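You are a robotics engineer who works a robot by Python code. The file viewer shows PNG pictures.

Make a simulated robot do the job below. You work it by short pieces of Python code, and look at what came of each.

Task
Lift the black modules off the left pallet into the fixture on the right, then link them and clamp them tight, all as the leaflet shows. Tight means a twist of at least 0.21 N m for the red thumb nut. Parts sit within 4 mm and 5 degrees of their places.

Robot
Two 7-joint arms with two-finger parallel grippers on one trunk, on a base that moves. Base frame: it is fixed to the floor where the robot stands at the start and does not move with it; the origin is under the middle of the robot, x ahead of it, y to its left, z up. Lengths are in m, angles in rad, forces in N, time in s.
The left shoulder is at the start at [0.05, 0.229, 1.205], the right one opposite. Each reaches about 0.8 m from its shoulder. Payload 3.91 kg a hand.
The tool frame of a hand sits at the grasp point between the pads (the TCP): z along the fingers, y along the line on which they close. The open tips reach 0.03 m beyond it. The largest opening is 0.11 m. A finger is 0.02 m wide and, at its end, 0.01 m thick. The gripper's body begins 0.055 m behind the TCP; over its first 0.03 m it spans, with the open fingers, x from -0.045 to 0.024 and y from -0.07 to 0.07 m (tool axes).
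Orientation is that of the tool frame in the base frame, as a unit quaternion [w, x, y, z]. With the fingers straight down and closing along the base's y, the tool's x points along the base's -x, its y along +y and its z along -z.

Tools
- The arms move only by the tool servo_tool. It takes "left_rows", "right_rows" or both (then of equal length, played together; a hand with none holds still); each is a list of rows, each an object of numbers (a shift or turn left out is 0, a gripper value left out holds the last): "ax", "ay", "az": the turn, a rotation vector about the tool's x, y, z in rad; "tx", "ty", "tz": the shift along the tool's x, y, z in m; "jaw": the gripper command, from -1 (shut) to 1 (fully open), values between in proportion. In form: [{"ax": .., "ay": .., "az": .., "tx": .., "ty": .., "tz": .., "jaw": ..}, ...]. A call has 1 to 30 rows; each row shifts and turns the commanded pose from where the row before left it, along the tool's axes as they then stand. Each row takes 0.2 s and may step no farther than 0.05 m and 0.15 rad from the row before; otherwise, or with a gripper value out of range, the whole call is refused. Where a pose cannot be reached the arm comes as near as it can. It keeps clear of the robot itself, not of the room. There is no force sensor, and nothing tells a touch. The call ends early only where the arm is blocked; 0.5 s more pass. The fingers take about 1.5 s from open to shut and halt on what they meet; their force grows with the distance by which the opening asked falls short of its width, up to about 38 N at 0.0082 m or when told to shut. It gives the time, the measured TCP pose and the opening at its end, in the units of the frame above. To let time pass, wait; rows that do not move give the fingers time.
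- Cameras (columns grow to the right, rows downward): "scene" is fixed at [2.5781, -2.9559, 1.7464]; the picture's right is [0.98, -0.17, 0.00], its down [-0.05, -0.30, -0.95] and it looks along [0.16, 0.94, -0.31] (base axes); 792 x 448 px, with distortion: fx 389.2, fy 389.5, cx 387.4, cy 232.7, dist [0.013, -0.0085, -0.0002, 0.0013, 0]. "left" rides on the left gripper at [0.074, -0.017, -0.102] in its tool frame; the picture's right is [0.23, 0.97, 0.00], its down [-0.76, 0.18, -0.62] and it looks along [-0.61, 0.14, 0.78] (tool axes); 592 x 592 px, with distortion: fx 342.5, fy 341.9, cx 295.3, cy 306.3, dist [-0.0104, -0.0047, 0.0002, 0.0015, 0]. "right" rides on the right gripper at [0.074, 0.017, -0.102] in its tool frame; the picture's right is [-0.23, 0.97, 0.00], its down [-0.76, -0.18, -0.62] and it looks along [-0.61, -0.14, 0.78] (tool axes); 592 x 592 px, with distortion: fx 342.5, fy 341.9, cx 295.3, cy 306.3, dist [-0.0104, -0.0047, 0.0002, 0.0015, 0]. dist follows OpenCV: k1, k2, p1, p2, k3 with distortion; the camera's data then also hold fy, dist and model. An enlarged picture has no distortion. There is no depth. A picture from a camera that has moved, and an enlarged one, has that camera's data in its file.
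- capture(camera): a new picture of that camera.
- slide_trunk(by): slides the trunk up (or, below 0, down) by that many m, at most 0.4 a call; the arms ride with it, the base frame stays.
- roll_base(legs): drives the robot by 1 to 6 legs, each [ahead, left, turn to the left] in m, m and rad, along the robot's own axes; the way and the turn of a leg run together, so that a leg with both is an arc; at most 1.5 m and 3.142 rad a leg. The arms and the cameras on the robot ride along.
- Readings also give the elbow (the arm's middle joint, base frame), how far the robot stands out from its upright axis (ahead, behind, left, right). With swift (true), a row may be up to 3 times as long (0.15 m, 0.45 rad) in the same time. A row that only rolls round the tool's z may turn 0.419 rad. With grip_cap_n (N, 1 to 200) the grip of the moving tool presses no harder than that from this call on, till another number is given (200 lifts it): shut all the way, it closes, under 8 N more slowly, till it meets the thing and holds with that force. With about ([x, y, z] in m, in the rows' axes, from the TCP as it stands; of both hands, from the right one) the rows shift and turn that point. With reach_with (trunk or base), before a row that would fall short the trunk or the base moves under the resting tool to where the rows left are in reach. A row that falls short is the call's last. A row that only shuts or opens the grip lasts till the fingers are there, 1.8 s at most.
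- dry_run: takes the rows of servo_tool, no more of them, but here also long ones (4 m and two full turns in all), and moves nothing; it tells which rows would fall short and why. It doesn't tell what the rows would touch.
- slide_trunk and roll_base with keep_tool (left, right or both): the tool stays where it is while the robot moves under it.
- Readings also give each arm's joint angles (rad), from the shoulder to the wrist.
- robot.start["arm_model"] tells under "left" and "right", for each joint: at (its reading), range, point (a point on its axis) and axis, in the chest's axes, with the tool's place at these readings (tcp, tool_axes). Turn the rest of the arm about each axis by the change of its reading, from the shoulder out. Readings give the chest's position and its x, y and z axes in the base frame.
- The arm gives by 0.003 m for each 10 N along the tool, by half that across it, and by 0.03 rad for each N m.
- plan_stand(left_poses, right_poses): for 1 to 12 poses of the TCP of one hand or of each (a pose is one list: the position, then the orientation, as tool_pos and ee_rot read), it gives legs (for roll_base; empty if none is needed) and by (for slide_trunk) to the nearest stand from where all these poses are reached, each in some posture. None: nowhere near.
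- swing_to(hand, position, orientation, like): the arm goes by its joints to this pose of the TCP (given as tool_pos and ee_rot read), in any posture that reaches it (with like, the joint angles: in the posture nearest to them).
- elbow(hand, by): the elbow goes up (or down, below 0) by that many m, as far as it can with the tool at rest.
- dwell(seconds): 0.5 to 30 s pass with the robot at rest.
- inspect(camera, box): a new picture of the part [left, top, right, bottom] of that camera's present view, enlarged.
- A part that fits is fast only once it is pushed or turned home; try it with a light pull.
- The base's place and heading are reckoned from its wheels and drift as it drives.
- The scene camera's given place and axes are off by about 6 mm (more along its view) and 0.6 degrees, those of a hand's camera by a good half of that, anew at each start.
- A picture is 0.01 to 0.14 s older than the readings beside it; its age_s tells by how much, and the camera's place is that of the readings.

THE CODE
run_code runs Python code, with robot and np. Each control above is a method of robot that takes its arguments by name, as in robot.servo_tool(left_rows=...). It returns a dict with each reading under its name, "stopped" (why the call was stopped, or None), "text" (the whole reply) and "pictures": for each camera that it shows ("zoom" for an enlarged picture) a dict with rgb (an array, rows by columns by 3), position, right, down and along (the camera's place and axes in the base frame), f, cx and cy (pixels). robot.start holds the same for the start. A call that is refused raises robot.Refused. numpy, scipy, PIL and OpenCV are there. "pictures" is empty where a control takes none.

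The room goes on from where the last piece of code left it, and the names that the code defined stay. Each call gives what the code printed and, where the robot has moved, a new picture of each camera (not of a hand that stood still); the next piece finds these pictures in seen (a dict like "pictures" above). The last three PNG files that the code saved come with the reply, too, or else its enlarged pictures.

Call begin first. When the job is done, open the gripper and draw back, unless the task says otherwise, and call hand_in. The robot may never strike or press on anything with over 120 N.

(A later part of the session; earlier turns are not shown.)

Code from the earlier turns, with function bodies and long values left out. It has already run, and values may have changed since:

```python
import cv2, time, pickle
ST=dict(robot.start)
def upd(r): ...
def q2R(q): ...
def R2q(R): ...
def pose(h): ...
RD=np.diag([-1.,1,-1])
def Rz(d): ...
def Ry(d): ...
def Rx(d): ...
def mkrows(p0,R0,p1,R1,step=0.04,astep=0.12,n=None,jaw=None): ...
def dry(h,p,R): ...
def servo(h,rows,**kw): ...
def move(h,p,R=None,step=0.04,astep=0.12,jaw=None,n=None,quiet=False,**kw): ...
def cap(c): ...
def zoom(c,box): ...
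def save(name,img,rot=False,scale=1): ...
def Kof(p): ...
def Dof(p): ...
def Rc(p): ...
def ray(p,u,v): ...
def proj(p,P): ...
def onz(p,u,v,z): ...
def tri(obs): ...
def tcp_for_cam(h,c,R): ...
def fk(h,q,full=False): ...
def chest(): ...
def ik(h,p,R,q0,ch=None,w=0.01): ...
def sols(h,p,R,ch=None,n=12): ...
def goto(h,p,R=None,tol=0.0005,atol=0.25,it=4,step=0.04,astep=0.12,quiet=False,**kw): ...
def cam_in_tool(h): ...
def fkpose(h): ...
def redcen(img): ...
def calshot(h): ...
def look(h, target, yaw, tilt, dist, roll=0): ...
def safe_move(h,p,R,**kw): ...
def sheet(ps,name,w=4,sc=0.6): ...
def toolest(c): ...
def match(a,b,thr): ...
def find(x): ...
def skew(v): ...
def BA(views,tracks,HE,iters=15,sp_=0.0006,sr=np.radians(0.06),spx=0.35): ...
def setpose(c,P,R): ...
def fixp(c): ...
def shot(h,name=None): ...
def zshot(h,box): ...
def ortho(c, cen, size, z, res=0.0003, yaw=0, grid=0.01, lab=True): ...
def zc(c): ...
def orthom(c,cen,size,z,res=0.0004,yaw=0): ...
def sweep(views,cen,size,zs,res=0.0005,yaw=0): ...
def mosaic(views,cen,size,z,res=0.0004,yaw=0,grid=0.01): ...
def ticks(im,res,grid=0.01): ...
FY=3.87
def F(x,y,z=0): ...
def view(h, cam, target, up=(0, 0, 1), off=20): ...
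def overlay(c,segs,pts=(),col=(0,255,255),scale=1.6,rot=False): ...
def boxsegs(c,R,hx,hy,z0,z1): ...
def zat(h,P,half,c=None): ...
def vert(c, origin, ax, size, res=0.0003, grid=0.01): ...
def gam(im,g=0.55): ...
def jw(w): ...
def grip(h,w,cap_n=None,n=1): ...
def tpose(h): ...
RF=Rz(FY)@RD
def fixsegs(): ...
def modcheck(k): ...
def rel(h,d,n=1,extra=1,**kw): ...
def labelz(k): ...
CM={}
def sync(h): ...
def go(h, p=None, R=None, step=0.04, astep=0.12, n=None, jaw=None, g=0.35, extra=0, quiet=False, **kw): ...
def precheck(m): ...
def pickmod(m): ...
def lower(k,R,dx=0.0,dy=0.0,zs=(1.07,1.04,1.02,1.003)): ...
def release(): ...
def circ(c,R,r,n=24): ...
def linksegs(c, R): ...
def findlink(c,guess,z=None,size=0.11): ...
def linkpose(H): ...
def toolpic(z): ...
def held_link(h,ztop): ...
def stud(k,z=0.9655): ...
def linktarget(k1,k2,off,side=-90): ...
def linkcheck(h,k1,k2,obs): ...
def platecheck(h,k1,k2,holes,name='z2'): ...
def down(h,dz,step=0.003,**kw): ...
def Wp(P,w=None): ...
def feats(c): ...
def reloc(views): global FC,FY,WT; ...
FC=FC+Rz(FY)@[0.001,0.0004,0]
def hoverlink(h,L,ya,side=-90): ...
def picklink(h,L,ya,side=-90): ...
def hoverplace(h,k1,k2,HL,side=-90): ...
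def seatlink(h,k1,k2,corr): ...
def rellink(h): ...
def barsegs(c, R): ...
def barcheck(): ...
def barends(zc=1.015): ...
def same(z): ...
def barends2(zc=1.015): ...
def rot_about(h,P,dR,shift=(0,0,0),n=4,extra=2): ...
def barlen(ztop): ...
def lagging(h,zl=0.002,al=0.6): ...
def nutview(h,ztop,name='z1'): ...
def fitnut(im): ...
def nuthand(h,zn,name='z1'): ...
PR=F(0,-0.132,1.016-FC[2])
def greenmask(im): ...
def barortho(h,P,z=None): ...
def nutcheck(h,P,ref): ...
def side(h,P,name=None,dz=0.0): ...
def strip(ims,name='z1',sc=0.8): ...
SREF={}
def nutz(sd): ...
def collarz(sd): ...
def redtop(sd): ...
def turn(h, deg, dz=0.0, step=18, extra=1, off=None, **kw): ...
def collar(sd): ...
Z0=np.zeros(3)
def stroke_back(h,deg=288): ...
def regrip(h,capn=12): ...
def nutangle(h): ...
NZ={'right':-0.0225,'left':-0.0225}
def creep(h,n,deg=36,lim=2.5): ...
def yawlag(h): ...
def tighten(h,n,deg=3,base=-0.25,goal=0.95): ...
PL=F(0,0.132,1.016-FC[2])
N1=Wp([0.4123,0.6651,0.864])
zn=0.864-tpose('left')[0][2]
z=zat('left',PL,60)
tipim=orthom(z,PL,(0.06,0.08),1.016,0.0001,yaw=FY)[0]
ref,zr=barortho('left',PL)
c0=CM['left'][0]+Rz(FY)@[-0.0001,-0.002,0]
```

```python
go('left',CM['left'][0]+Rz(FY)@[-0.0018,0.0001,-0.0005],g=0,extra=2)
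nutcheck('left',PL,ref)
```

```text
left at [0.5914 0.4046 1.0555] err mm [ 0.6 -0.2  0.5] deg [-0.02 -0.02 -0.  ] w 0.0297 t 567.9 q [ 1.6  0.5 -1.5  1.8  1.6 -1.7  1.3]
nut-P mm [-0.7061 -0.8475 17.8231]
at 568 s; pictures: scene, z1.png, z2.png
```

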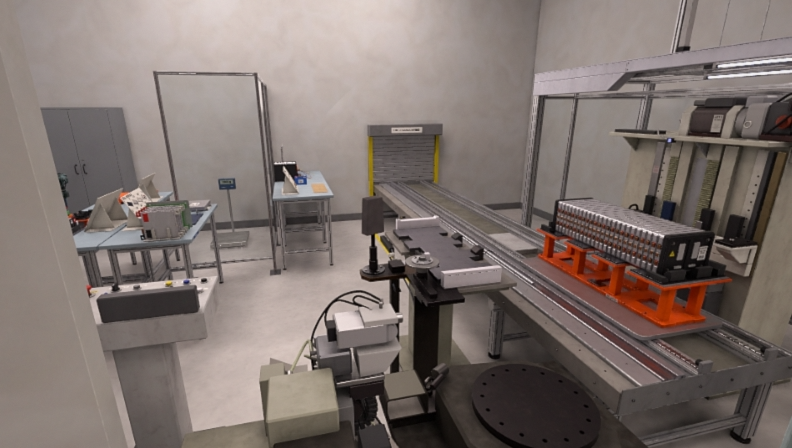

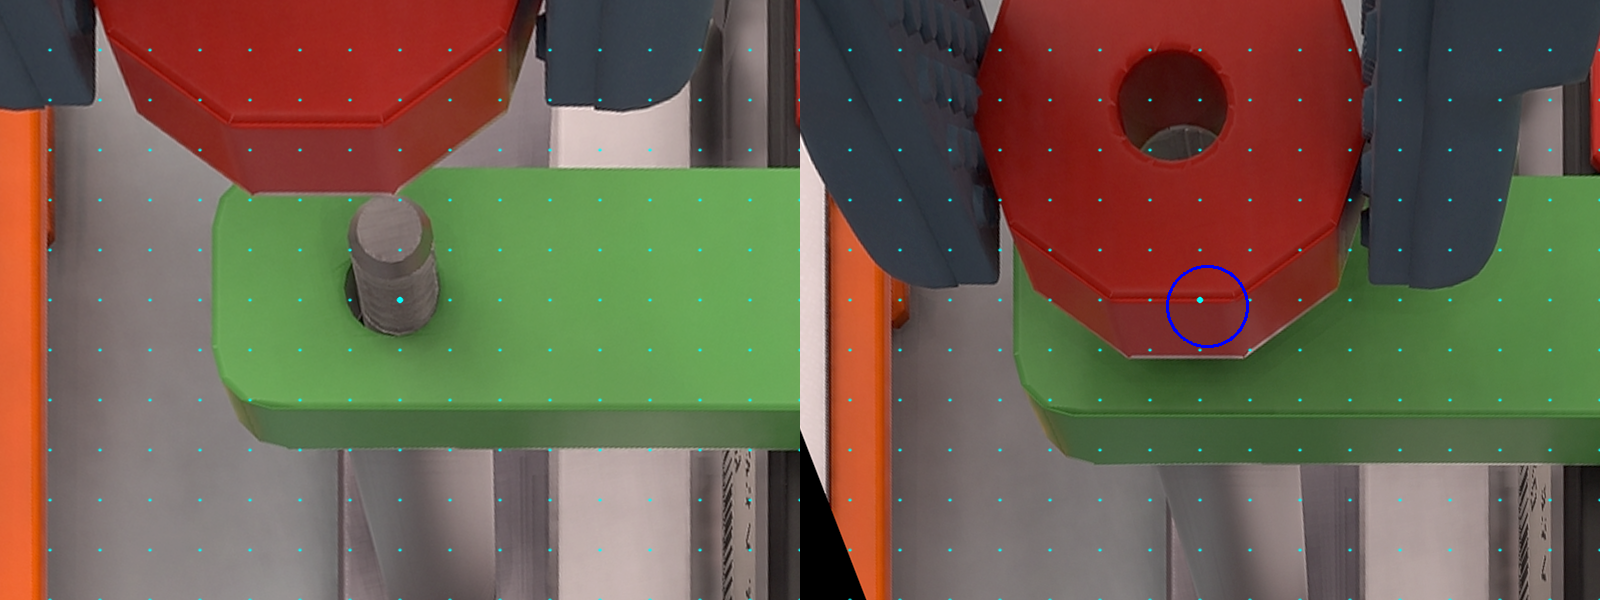

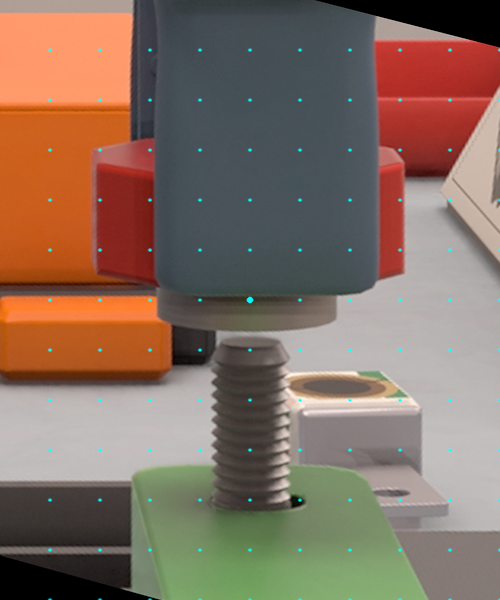

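```python
SREF.clear()
go('left',CM['left'][0]+Rz(FY)@[0.0002,0.0006,-0.001],g=0,extra=1)
ims=[]
for dz in(0.003,0.003,0.003,0.003,0.002,0.002,0.0015):
    down('left',dz,step=0.001);ims.append(side('left',PL))
    if lagging('left',0.0026): break
strip(ims[-4:])
```

```text
left at [0.5915 0.4045 1.0543] err mm [ 0.6 -0.9  0.3] deg [-0.01  0.02  0.03] w 0.0297 t 568.4 q [ 1.6  0.5 -1.5  1.8  1.6 -1.7  1.3]
left at [0.5915 0.4046 1.0523] err mm [ 0.5 -0.9  1.3] deg [-0.01 -0.01 -0.01] w 0.0297 t 569.3 q [ 1.6  0.5 -1.5  1.8  1.6 -1.7  1.3]
left at [0.5914 0.4043 1.0491] err mm [ 0.5 -1.2  1.1] deg [ 0.    0.01 -0.03] w 0.0297 t 570.3 q [ 1.6  0.5 -1.5  1.8  1.6 -1.7  1.2]
left at [0.5922 0.4046 1.0452] err mm [ 1.3 -0.8  0.2] deg [ 0.02  0.04 -0.01] w 0.0297 t 571.3 q [ 1.6  0.5 -1.5  1.8  1.6 -1.7  1.2]
left at [0.5912 0.4053 1.0429] err mm [ 0.3 -0.2  0.9] deg [-0.09  0.04  0.05] w 0.0297 t 572.2 q [ 1.6  0.5 -1.5  1.8  1.6 -1.7  1.2]
left at [0.592  0.4054 1.0413] err mm [ 1.1 -0.1  1.3] deg [-0.04  0.04  0.06] w 0.0297 t 573.1 q [ 1.6  0.5 -1.5  1.8  1.6 -1.7  1.2]
left at [0.5921 0.4053 1.0415] err mm [ 1.2 -0.1  3.5] deg [-0.01 -0.03  0.01] w 0.0297 t 574.0 q [ 1.6  0.5 -1.5  1.8  1.6 -1.7  1.2]
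at 574 s; pictures: scene, left, z1.png
```

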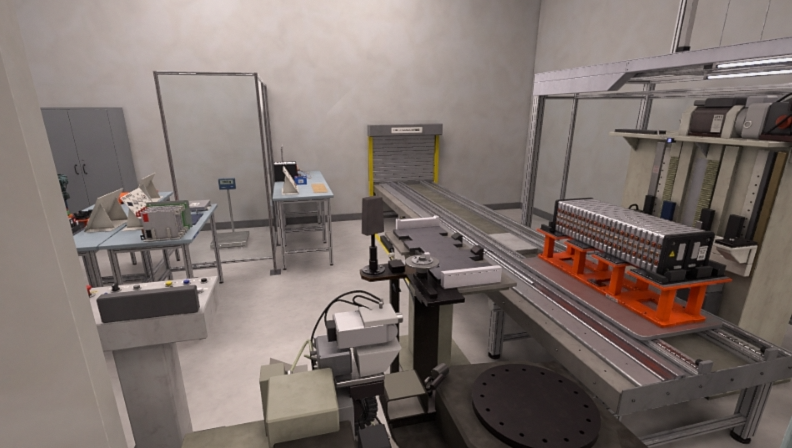

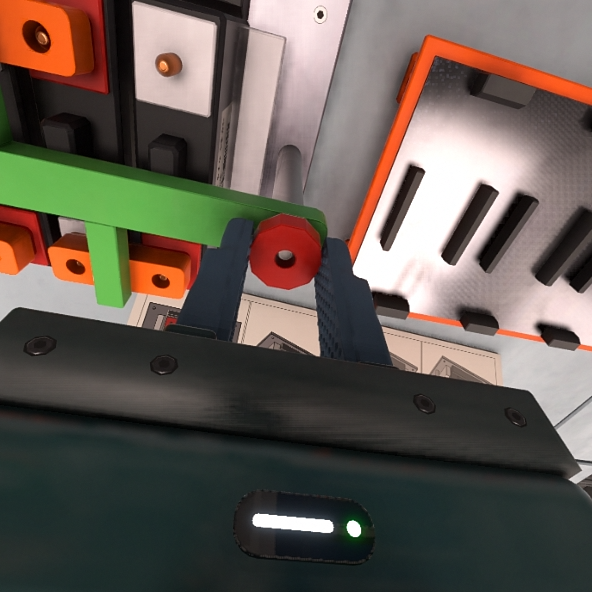

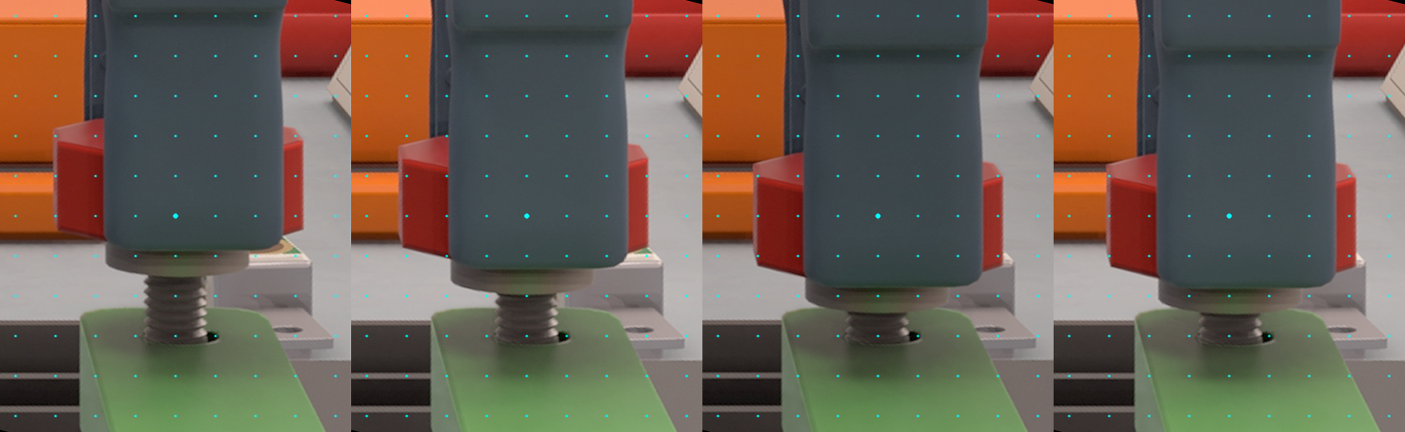

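```python
ims=[ims[-1]]
turn('left',72,0.0002,step=8,off=Z0)
turn('left',144,0.0,step=12,off=Z0);ims.append(side('left',PL))
down('left',-0.0055,step=0.002);ims.append(side('left',PL))
down('left',0.0025)
strip(ims)
```

```text
turn 72 err mm [ 1.2 -0.   2.7] deg [ 0.01 -0.02  0.17] z 1.0405 w 0.0297 q7 -0.005 t 576.2
turn 144 err mm [0.8 0.2 2.6] deg [ 0.22  0.06 -0.13] z 1.0404 w 0.0297 q7 -2.525 t 579.0
left at [0.5919 0.4053 1.0404] err mm [ 1.  -0.1 -2.9] deg [ 0.19  0.06 -0.13] w 0.0297 t 579.9 q [ 1.5  0.5 -1.5  1.8  1.6 -1.7 -2.5]
left at [0.5919 0.4053 1.0403] err mm [ 1.  -0.1 -0.5] deg [ 0.21  0.06 -0.1 ] w 0.0297 t 580.4 q [ 1.5  0.5 -1.5  1.8  1.6 -1.7 -2.5]
at 580 s; pictures: scene, left, z1.png
```

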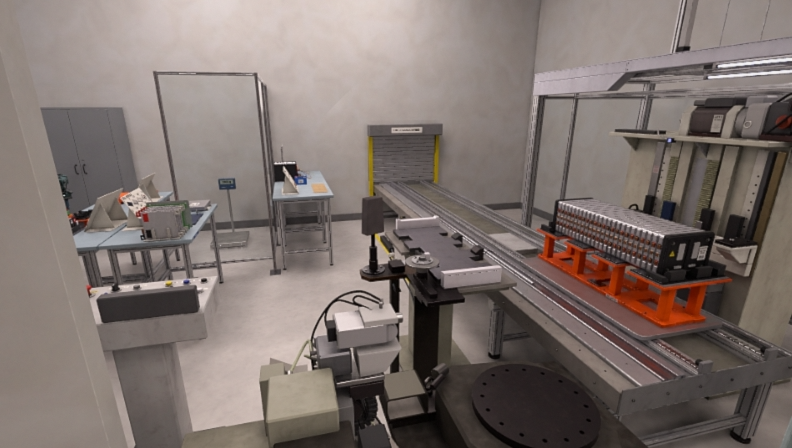

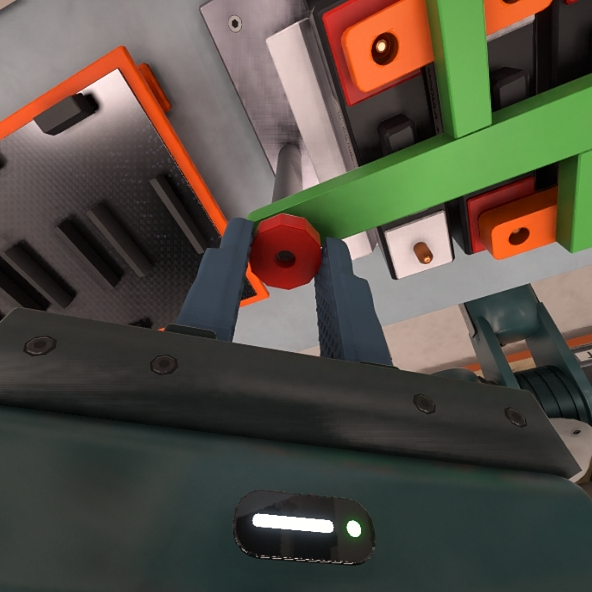

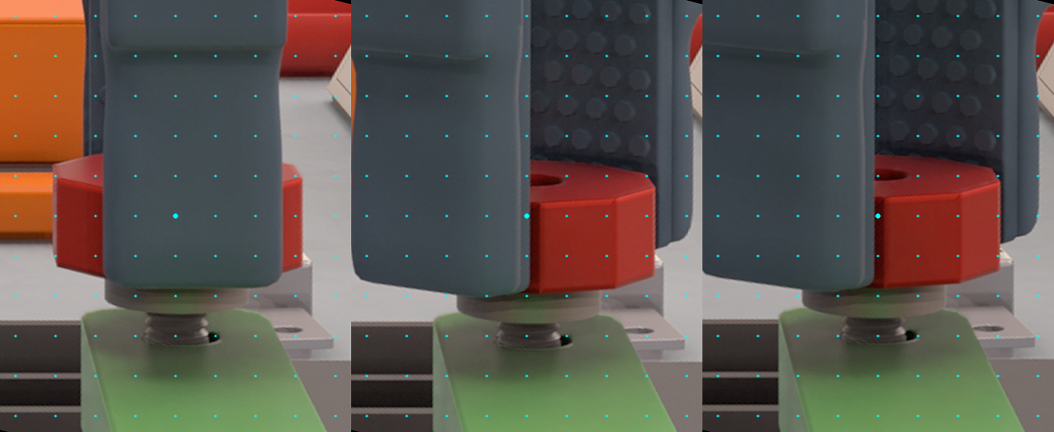

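```python
def restroke(h,ztcp,capn=14):
    grip(h,0.043,n=0);turn(h,-288,step=22,off=Z0,extra=1)
    p1,_=tpose(h);dz=ztcp-p1[2]
    if abs(dz)>0.0008: go(h,CM[h][0]+[0,0,dz],g=0,quiet=True);CM[h][0][2]=ztcp
    c=nutcentre(h);print('   nut off axis mm',c*1000,'angle',nutangle(h))
    regrip(h,capn)
def nutcentre(h):
    z=zshot(h,[225,195,365,335]);im=orthom(toolpic(z),(0,0),(0.05,0.05),NZ[h],0.0001)[0].astype(np.float32)
    m=((im[...,0]>1.7*im[...,1])&(im[...,0]>30)).astype(np.uint8);m=cv2.morphologyEx(m,cv2.MORPH_OPEN,np.ones((5,5)))
    n,l,st,_=cv2.connectedComponentsWithStats(m);k=1+st[1:,4].argmax();x,y,w,hh,_=st[k]
    return np.array([(249.5-(y+w/2*0.96))*1e-4,(249.5-(x+w/2))*1e-4])
ims=[];zt=1.0415
for k in range(3):
    restroke('left',zt);turn('left',288,0.001,step=16,off=Z0);zt-=0.001;print('   angle',nutangle('left'))
    ims.append(side('left',PL))
strip(ims)
```

```text
left width 0.043
turn -288 err mm [ 1.7 -0.1  0.9] deg [-0.07  0.09  0.07] z 1.0417 w 0.043 q7 2.506 t 584.7
   nut off axis mm [-4.118 -0.55 ] angle 18.0
w 0.0302
turn 288 err mm [1.6 0.  1. ] deg [ 0.04 -0.03  0.08] z 1.0408 w 0.0302 q7 -2.522 t 590.5
   angle -17.8
left width 0.043
turn -288 err mm [-0.   0.3 -0.7] deg [0.09 0.16 0.09] z 1.0391 w 0.043 q7 2.508 t 594.3
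   nut off axis mm [-4.414 -0.55 ] angle -17.9
w 0.0301
turn 288 err mm [1.2 0.4 0.1] deg [ 0.07  0.09 -0.07] z 1.0396 w 0.0301 q7 -2.527 t 600.6
   angle -17.1
left width 0.043
turn -288 err mm [ 1.6 -0.6  0.4] deg [0.07 0.04 0.27] z 1.0399 w 0.043 q7 2.51 t 604.5
   nut off axis mm [-4.614 -0.55 ] angle -17.9
w 0.0299
turn 288 err mm [ 1.  -0.1 -0.2] deg [-0.1  -0.03 -0.46] z 1.0383 w 0.0299 q7 -2.532 t 610.5
   angle -17.6
at 610 s; pictures: scene, z1.png
```

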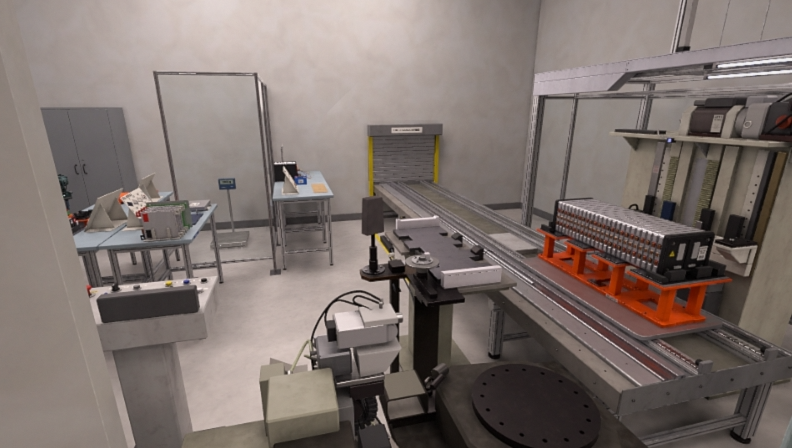

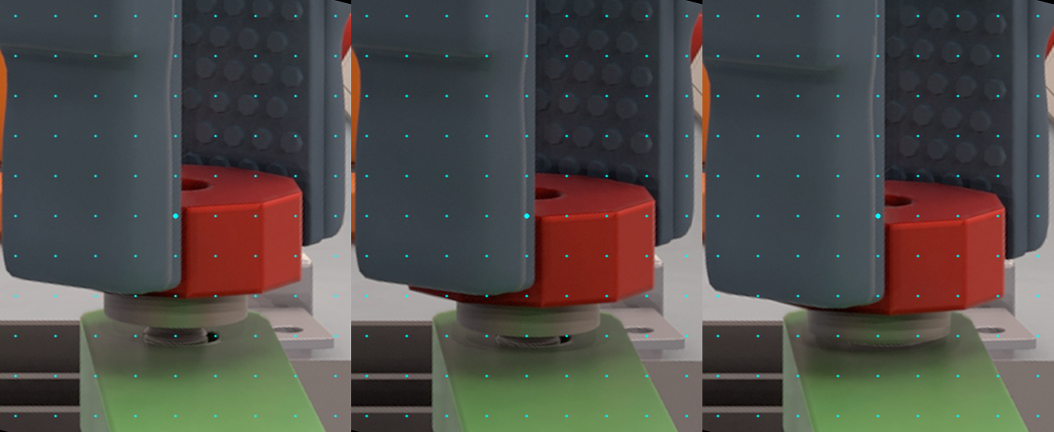

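```python
restroke('left',1.0375,25)
L=[]
for i in range(8):
    turn('left',36,0.000125,step=9,off=Z0,extra=2);L.append(yawlag('left'));a=nutangle('left');print('    lag',round(L[-1],2),'angle',a)
    if L[-1]>0.6 or abs(abs(a)-18)>1.6: break
strip([side('left',PL)])
```

```text
left width 0.043
turn -288 err mm [ 0.7  0.2 -0.9] deg [0.12 0.07 0.08] z 1.0376 w 0.043 q7 2.503 t 614.2
   nut off axis mm [-4.114 -0.55 ] angle -17.3
w 0.0295
turn 36 err mm [ 0.8 -0.  -0.9] deg [ 0.   -0.01 -0.18] z 1.0374 w 0.0295 q7 1.871 t 616.9
    lag -0.16 angle 17.6
turn 36 err mm [ 0.8  0.2 -0.9] deg [ 0.05 -0.03 -0.25] z 1.0373 w 0.0295 q7 1.244 t 618.2
    lag -0.24 angle 17.8
turn 36 err mm [ 0.8  0.8 -1.1] deg [ 0.11  0.02 -0.34] z 1.037 w 0.0295 q7 0.614 t 619.5
    lag -0.3 angle 17.7
turn 36 err mm [ 0.5  1.1 -0.8] deg [ 0.04 -0.02 -0.2 ] z 1.0372 w 0.0295 q7 -0.012 t 620.8
    lag -0.19 angle 17.9
turn 36 err mm [ 0.6  1.2 -1. ] deg [ 0.03 -0.03 -0.15] z 1.0369 w 0.0295 q7 -0.641 t 622.1
    lag -0.13 angle -17.9
turn 36 err mm [ 1.2  0.6 -0.6] deg [ 0.07 -0.   -0.05] z 1.0371 w 0.0295 q7 -1.267 t 623.4
    lag -0.02 angle 17.9
turn 36 err mm [ 1.3  1.1 -0.9] deg [ 0.05 -0.06 -0.04] z 1.0367 w 0.0295 q7 -1.897 t 624.7
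    lag -0.04 angle 17.6
turn 36 err mm [ 1.1  0.7 -1.1] deg [ 0.08  0.02 -0.08] z 1.0364 w 0.0295 q7 -2.527 t 626.0
    lag -0.09 angle 17.5
at 626 s; pictures: scene, z1.png
```

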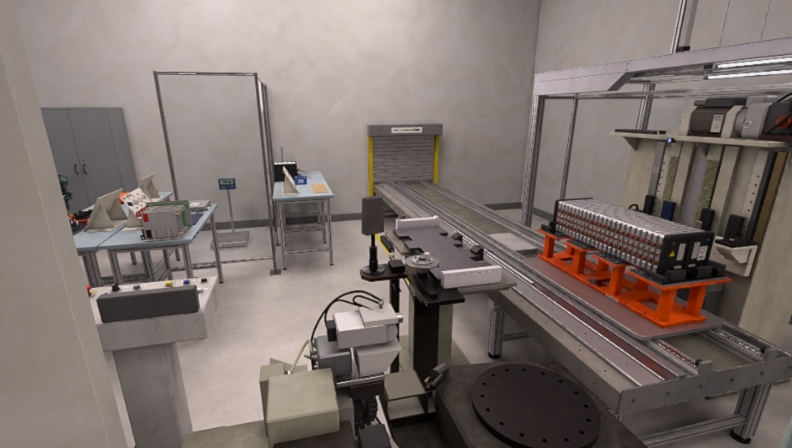

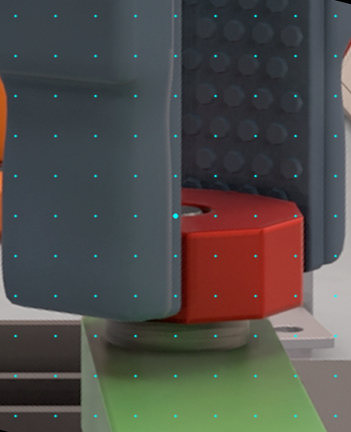

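```python
restroke('left',1.0365,25)
L=[];tot=0
for i in range(24):
    turn('left',10,0.00003,step=2.5,off=Z0,extra=2);tot+=10;L.append(yawlag('left')+0.1);a=nutangle('left')
    print('    +%d deg  lag %.2f  ~%.2f N m  angle %.1f'%(tot,L[-1],np.radians(L[-1])/0.03,a))
    if (len(L)>1 and np.mean(L[-2:])>0.75) or abs(abs(a)-18)>2.2: break
strip([side('left',PL)])
```

```text
left width 0.0427
turn -288 err mm [ 0.9 -0.2  0.1] deg [-0.01  0.07 -0.02] z 1.0376 w 0.0427 q7 2.491 t 630.2
   nut off axis mm [-4.518 -0.55 ] angle 17.5
w 0.0299
turn 10 err mm [ 0.9  0.1 -0.2] deg [0.06 0.2  0.07] z 1.0362 w 0.0299 q7 2.321 t 633.4
    +10 deg  lag 0.22  ~0.13 N m  angle 17.8
turn 10 err mm [1.1 0.2 0. ] deg [0.14 0.15 0.13] z 1.0365 w 0.0299 q7 2.147 t 634.7
    +20 deg  lag 0.22  ~0.13 N m  angle -18.0
turn 10 err mm [ 1.   0.6 -0.3] deg [0.02 0.18 0.11] z 1.0361 w 0.0299 q7 1.969 t 636.0
    +30 deg  lag 0.24  ~0.14 N m  angle -17.8
turn 10 err mm [1.1 0.4 0. ] deg [0.08 0.1  0.14] z 1.0364 w 0.0299 q7 1.798 t 637.3
    +40 deg  lag 0.26  ~0.15 N m  angle 16.8
turn 10 err mm [ 1.   0.3 -0.2] deg [0.11 0.2  0.1 ] z 1.0362 w 0.0299 q7 1.623 t 638.6
    +50 deg  lag 0.23  ~0.13 N m  angle 17.2
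turn 10 err mm [ 0.7  0.3 -0.3] deg [ 0.02  0.13 -0.02] z 1.0361 w 0.0299 q7 1.449 t 640.0
    +60 deg  lag 0.08  ~0.05 N m  angle 17.7
turn 10 err mm [ 0.7  0.3 -0.2] deg [0.03 0.21 0.25] z 1.0361 w 0.0299 q7 1.279 t 641.2
    +70 deg  lag 0.38  ~0.22 N m  angle 17.7
turn 10 err mm [ 0.9  0.5 -0.1] deg [-0.04  0.16 -0.16] z 1.0361 w 0.0299 q7 1.098 t 642.5
    +80 deg  lag -0.04  ~-0.02 N m  angle 17.9
turn 10 err mm [ 0.9  0.7 -0. ] deg [0.03 0.13 0.22] z 1.0362 w 0.0299 q7 0.929 t 644.0
    +90 deg  lag 0.33  ~0.19 N m  angle -17.9
turn 10 err mm [1.  0.6 0.1] deg [-0.01  0.12  0.34] z 1.0363 w 0.0299 q7 0.757 t 645.3
    +100 deg  lag 0.48  ~0.28 N m  angle 17.8
turn 10 err mm [ 1.  1. -0.] deg [0.01 0.22 0.47] z 1.0361 w 0.0299 q7 0.583 t 646.6
    +110 deg  lag 0.56  ~0.33 N m  angle -17.9
turn 10 err mm [0.1 0.3 0.1] deg [-0.15  0.16  0.11] z 1.0362 w 0.0299 q7 0.408 t 647.9
    +120 deg  lag 0.26  ~0.15 N m  angle -17.8
turn 10 err mm [0.4 0.5 0.2] deg [-0.06  0.13  0.36] z 1.0363 w 0.0299 q7 0.234 t 649.4
    +130 deg  lag 0.44  ~0.25 N m  angle -17.8
turn 10 err mm [0.3 0.5 0.3] deg [-0.12  0.08  0.22] z 1.0363 w 0.0299 q7 0.058 t 650.7
    +140 deg  lag 0.34  ~0.20 N m  angle -17.5
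turn 10 err mm [0.3 0.4 0.2] deg [-0.29  0.01  0.54] z 1.0363 w 0.0299 q7 -0.112 t 652.0
    +150 deg  lag 0.64  ~0.37 N m  angle -16.9
turn 10 err mm [ 0.3 -0.   0.4] deg [-0.08  0.14  0.64] z 1.0364 w 0.0299 q7 -0.283 t 653.3
    +160 deg  lag 0.77  ~0.45 N m  angle -16.3
turn 10 err mm [0.3 0.3 0.1] deg [-0.09  0.16  0.62] z 1.0361 w 0.0299 q7 -0.459 t 654.6
    +170 deg  lag 0.72  ~0.42 N m  angle -16.0
turn 10 err mm [ 0.8  0.4 -0.5] deg [-0.05  0.18  0.61] z 1.0354 w 0.0299 q7 -0.632 t 655.9
    +180 deg  lag 0.73  ~0.42 N m  angle -15.8
turn 10 err mm [ 0.9  0.6 -0.5] deg [0.01 0.19 0.82] z 1.0354 w 0.0299 q7 -0.803 t 657.2
    +190 deg  lag 0.91  ~0.53 N m  angle -15.2
at 657 s; pictures: scene, left, z1.png
```

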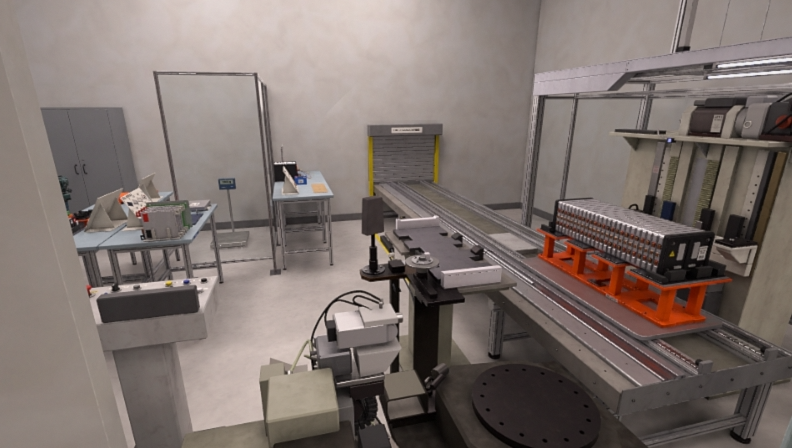

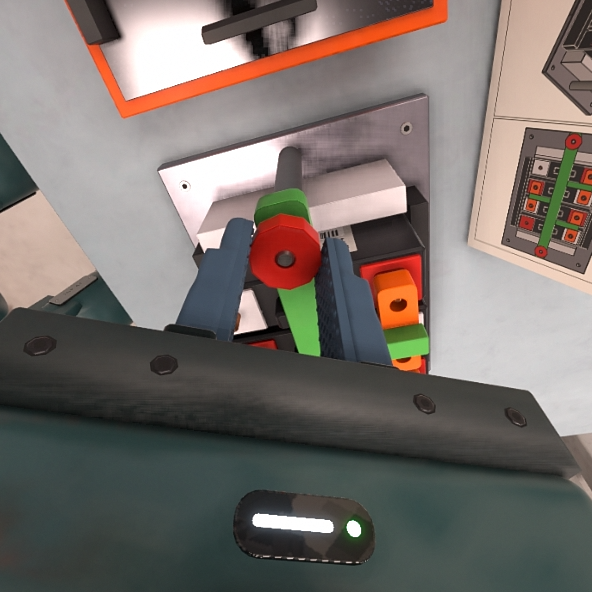

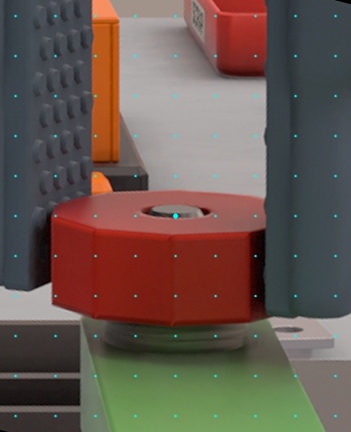

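```python
l0=yawlag('left');grip('left',0.044,n=2);print('loaded',l0,'open',yawlag('left'),'nut angle',nutangle('left'))
fr=[]
for i in range(4):
    turn('left',10,0,step=2.5,off=Z0,extra=2);fr.append(yawlag('left'))
print(np.round(fr,2),'torque last',np.radians(l0-np.mean(fr))/0.03,'mean of last 4',np.radians(np.mean(L[-4:])-0.1-np.mean(fr))/0.03)
go('left',CM['left'][0]+[0,0,0.03],step=0.01,g=0);sync('left')
go('left',CM['left'][0]+[0,0,0.08])
FV=[]
for yaw,tilt in [(-135,20),(-90,15),(-45,15),(0,15)]:
    p,R=look('left',F(0,0,0.11),yaw,tilt,0.33);p[2]=max(p[2],1.15)
    go('left',p,R,astep=0.14,jaw=1,extra=2,quiet=True,grip_cap_n=200);FV.append(shot('left'))
c=FV[-1];u,v=proj(c,F(0,0,0.12))[0];z=zshot('left',[max(0,u-210),0,max(0,u-210)+420,420]);save('z1',z['rgb'][:470],rot=True,scale=1.9)
save('m1',gam(mosaic(FV,FC,(0.19,0.33),0.9855,res=0.0003,yaw=FY),0.75))
z=zat('right',F(0,0,0.10),120);save('z2',gam(z['rgb'],0.7),scale=1.5)
```

```text
left width 0.0438
loaded 0.8098564404428612 open 0.10327960553872312 nut angle -14.8
turn 10 err mm [ 0.1 -1.2 -0.7] deg [-0.08  0.27  0.08] z 1.0352 w 0.0438 q7 -0.99 t 659.5
turn 10 err mm [ 1.4 -0.3  0.3] deg [-0.05  0.22 -0.01] z 1.0363 w 0.0438 q7 -1.169 t 660.8
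turn 10 err mm [ 1.5 -1.2 -0. ] deg [-0.    0.29  0.02] z 1.0359 w 0.0438 q7 -1.342 t 662.1
turn 10 err mm [ 1.1 -0.1  1. ] deg [-0.19  0.3  -0.17] z 1.0369 w 0.0438 q7 -1.52 t 663.4
[ 0.07 -0.01  0.04 -0.17] torque last 0.481981259021767 mean of last 4 0.40689974601828693
left at [0.5919 0.4045 1.0659] err mm [ 1.  -0.9 -0. ] deg [-0.19  0.35 -0.2 ] w 0.0438 t 664.6 q [ 1.5  0.5 -1.4  1.7  1.6 -1.7 -1.5]
left at [0.5917 0.4063 1.1464] err mm [-0.2  1.8  0.5] deg [ 0.04 -0.06  0.06] w 0.0438 t 665.7 q [ 1.7  0.5 -1.4  1.7  1.8 -1.8 -1.5]
at 673 s; pictures: scene, left, z1.png, m1.png, z2.png
```

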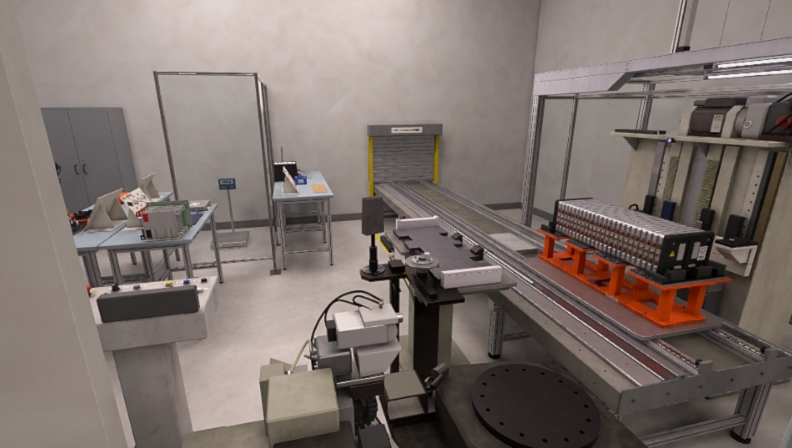

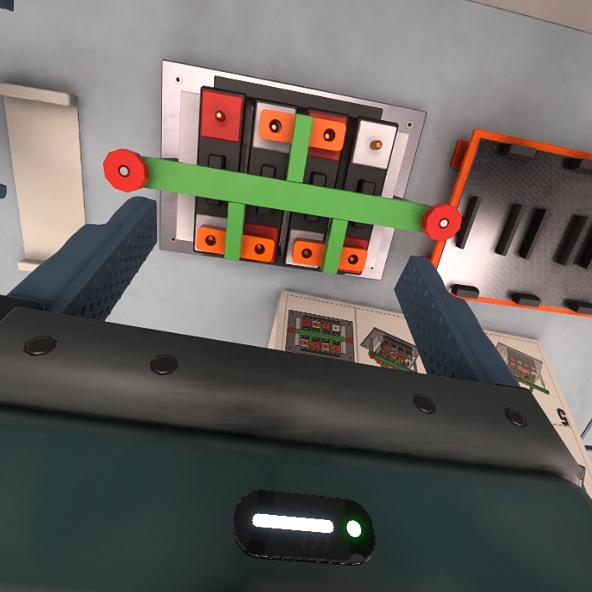

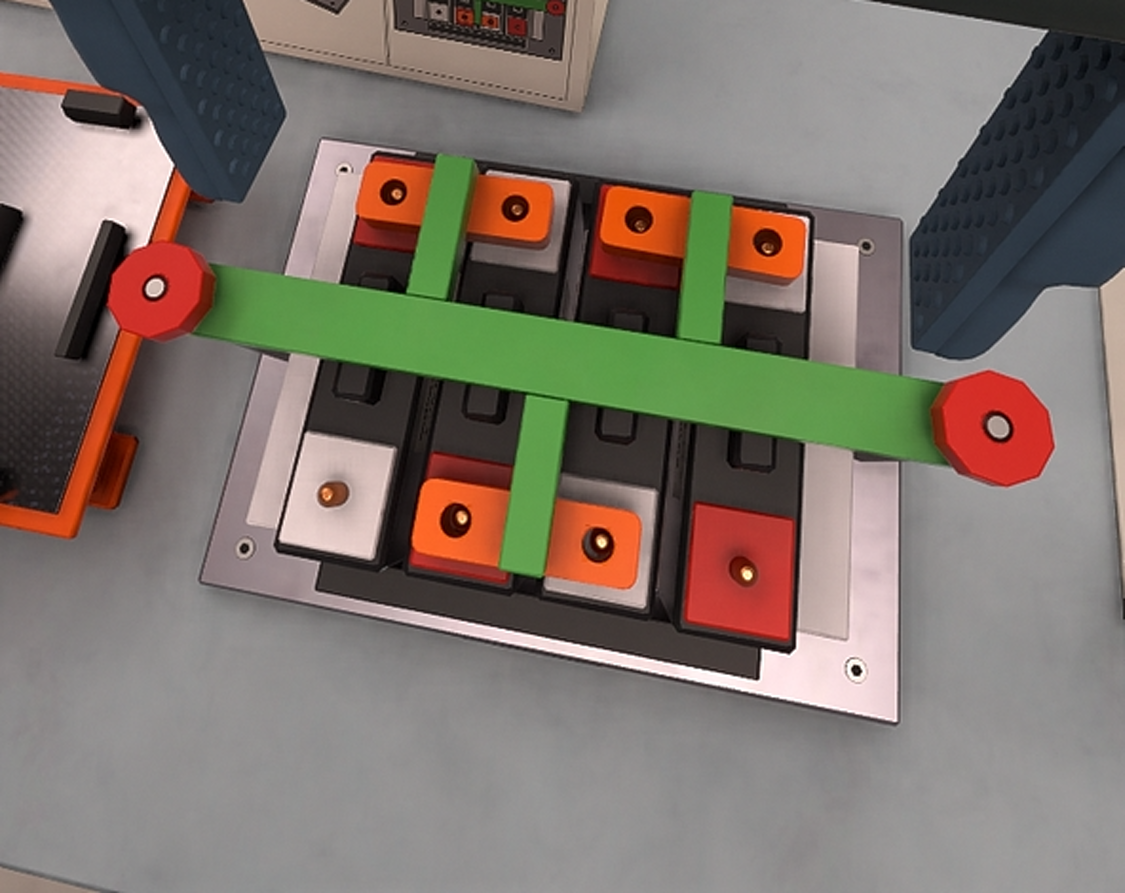

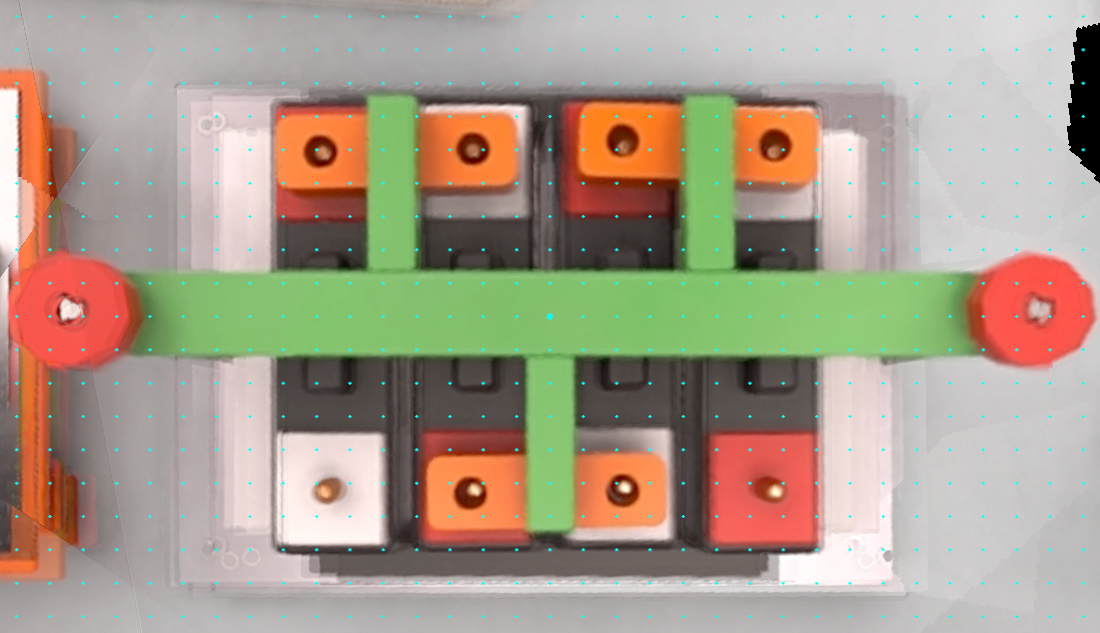

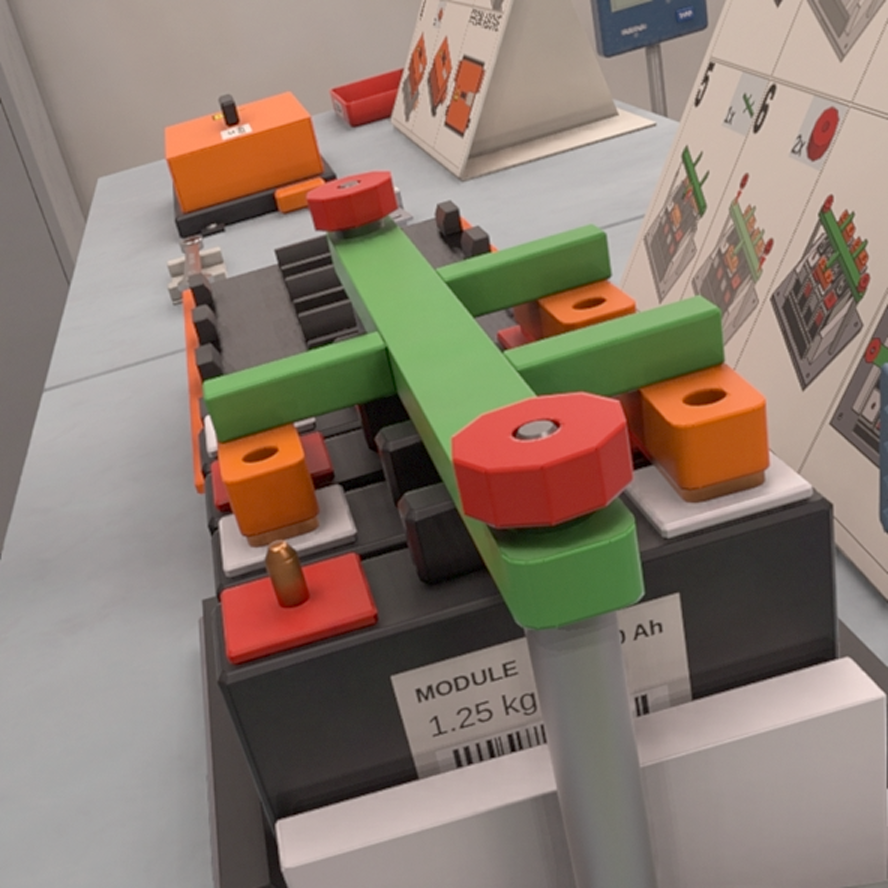

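```python
def worldangle(P):
    z=zat('left',P,45);im=orthom(z,P,(0.05,0.05),1.016,0.0001,yaw=FY)[0].astype(np.float32)
    r=cv2.GaussianBlur(im[...,0]-im[...,1],(0,0),1.5);gx=cv2.Sobel(r,cv2.CV_32F,1,0);gy=cv2.Sobel(r,cv2.CV_32F,0,1)
    v,u=np.mgrid[:500,:500];rr=np.hypot(u-249.5,v-249.5);m=(rr>125)&(rr<195)&(v<220)
    return np.degrees(np.angle(((gx**2+gy**2)*m*np.exp(10j*np.arctan2(-gy,gx))).sum()))/10
print('right nut',worldangle(PR),'(7.4 at release)  left nut',worldangle(PL),'(11.2 at release)')
go('right',CM['right'][0]+[-0.05,-0.08,0.10])
go('right',[0.48,-0.02,1.20],RF,jaw=1,grip_cap_n=200)
go('left',[0.45,0.42,1.20],Rz(FY)@Ry(-8)@RD,extra=2)
go('left',[0.47,0.55,1.21],RF,extra=2)
upd(robot.dwell(seconds=2))
z=zat('left',F(-0.103,0,-0.006),45);save('z1',gam(z['rgb'],0.7),rot=True)
```

```text
right nut 7.226269 (7.4 at release)  left nut 9.915767 (11.2 at release)
right at [ 0.5261 -0.045   1.1336] err mm [ 1.1 -2.8 -0. ] deg [-0.05 -0.1  -0.06] w 0.1099 t 674.5 q [ 1.1  1.7 -1.5  1.7  0.1  1.4 -1.9]
right at [ 0.4795 -0.017   1.1992] err mm [-0.5  3.  -0.8] deg [ 0.02 -0.3  -0.04] w 0.1099 t 678.8 q [ 2.1  1.4 -1.5  2.1 -1.1  2.  -2.2]
left at [0.4489 0.4196 1.2005] err mm [-1.1 -0.4  0.5] deg [ 0.24 -0.18 -0.1 ] w 0.1102 t 680.9 q [ 2.5  0.6 -1.8  2.2  2.2 -1.4  1.4]
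left at [0.4684 0.5503 1.2092] err mm [-1.6  0.3 -0.8] deg [ 0.01 -0.12  0.21] w 0.1102 t 682.5 q [ 2.5  1.  -1.9  2.1  2.2 -1.7  1.1]
at 684 s; pictures: scene, right, left, z1.png
```

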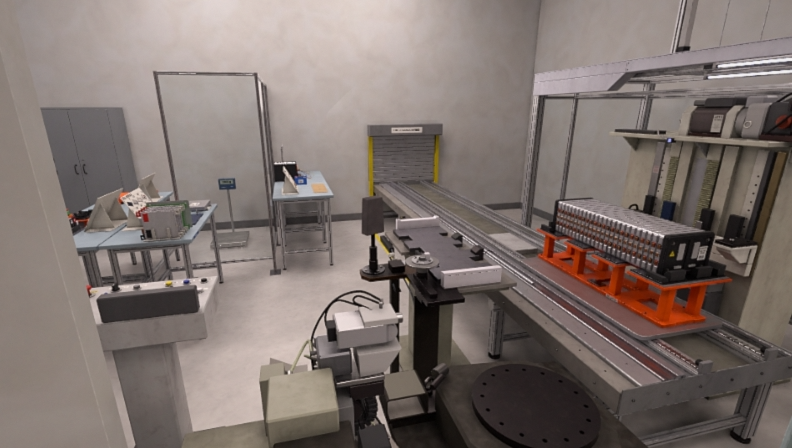

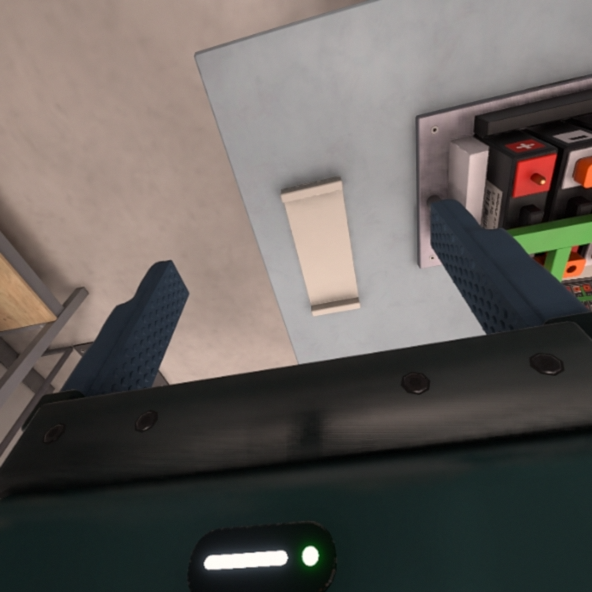

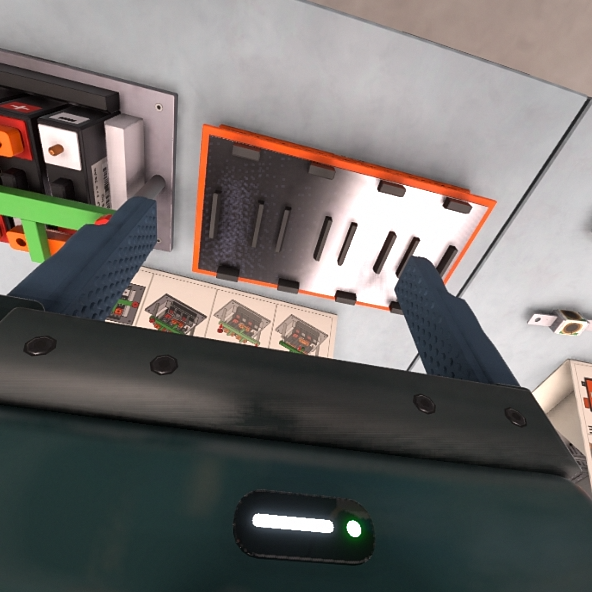

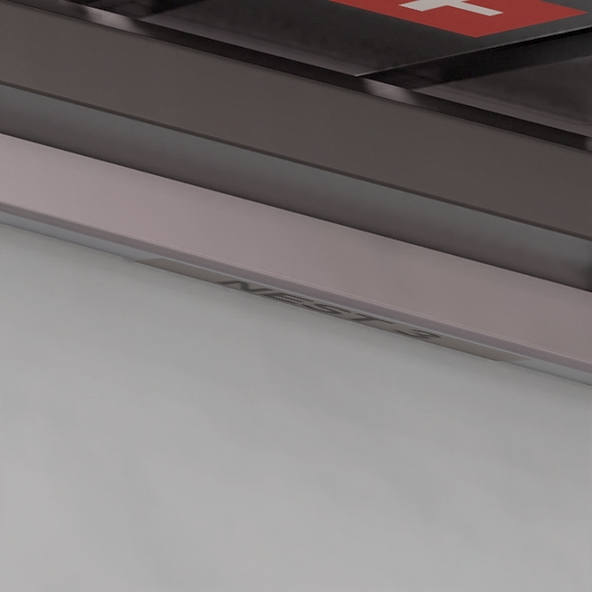

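Request:
hand_in()

```text
Handed in.
```

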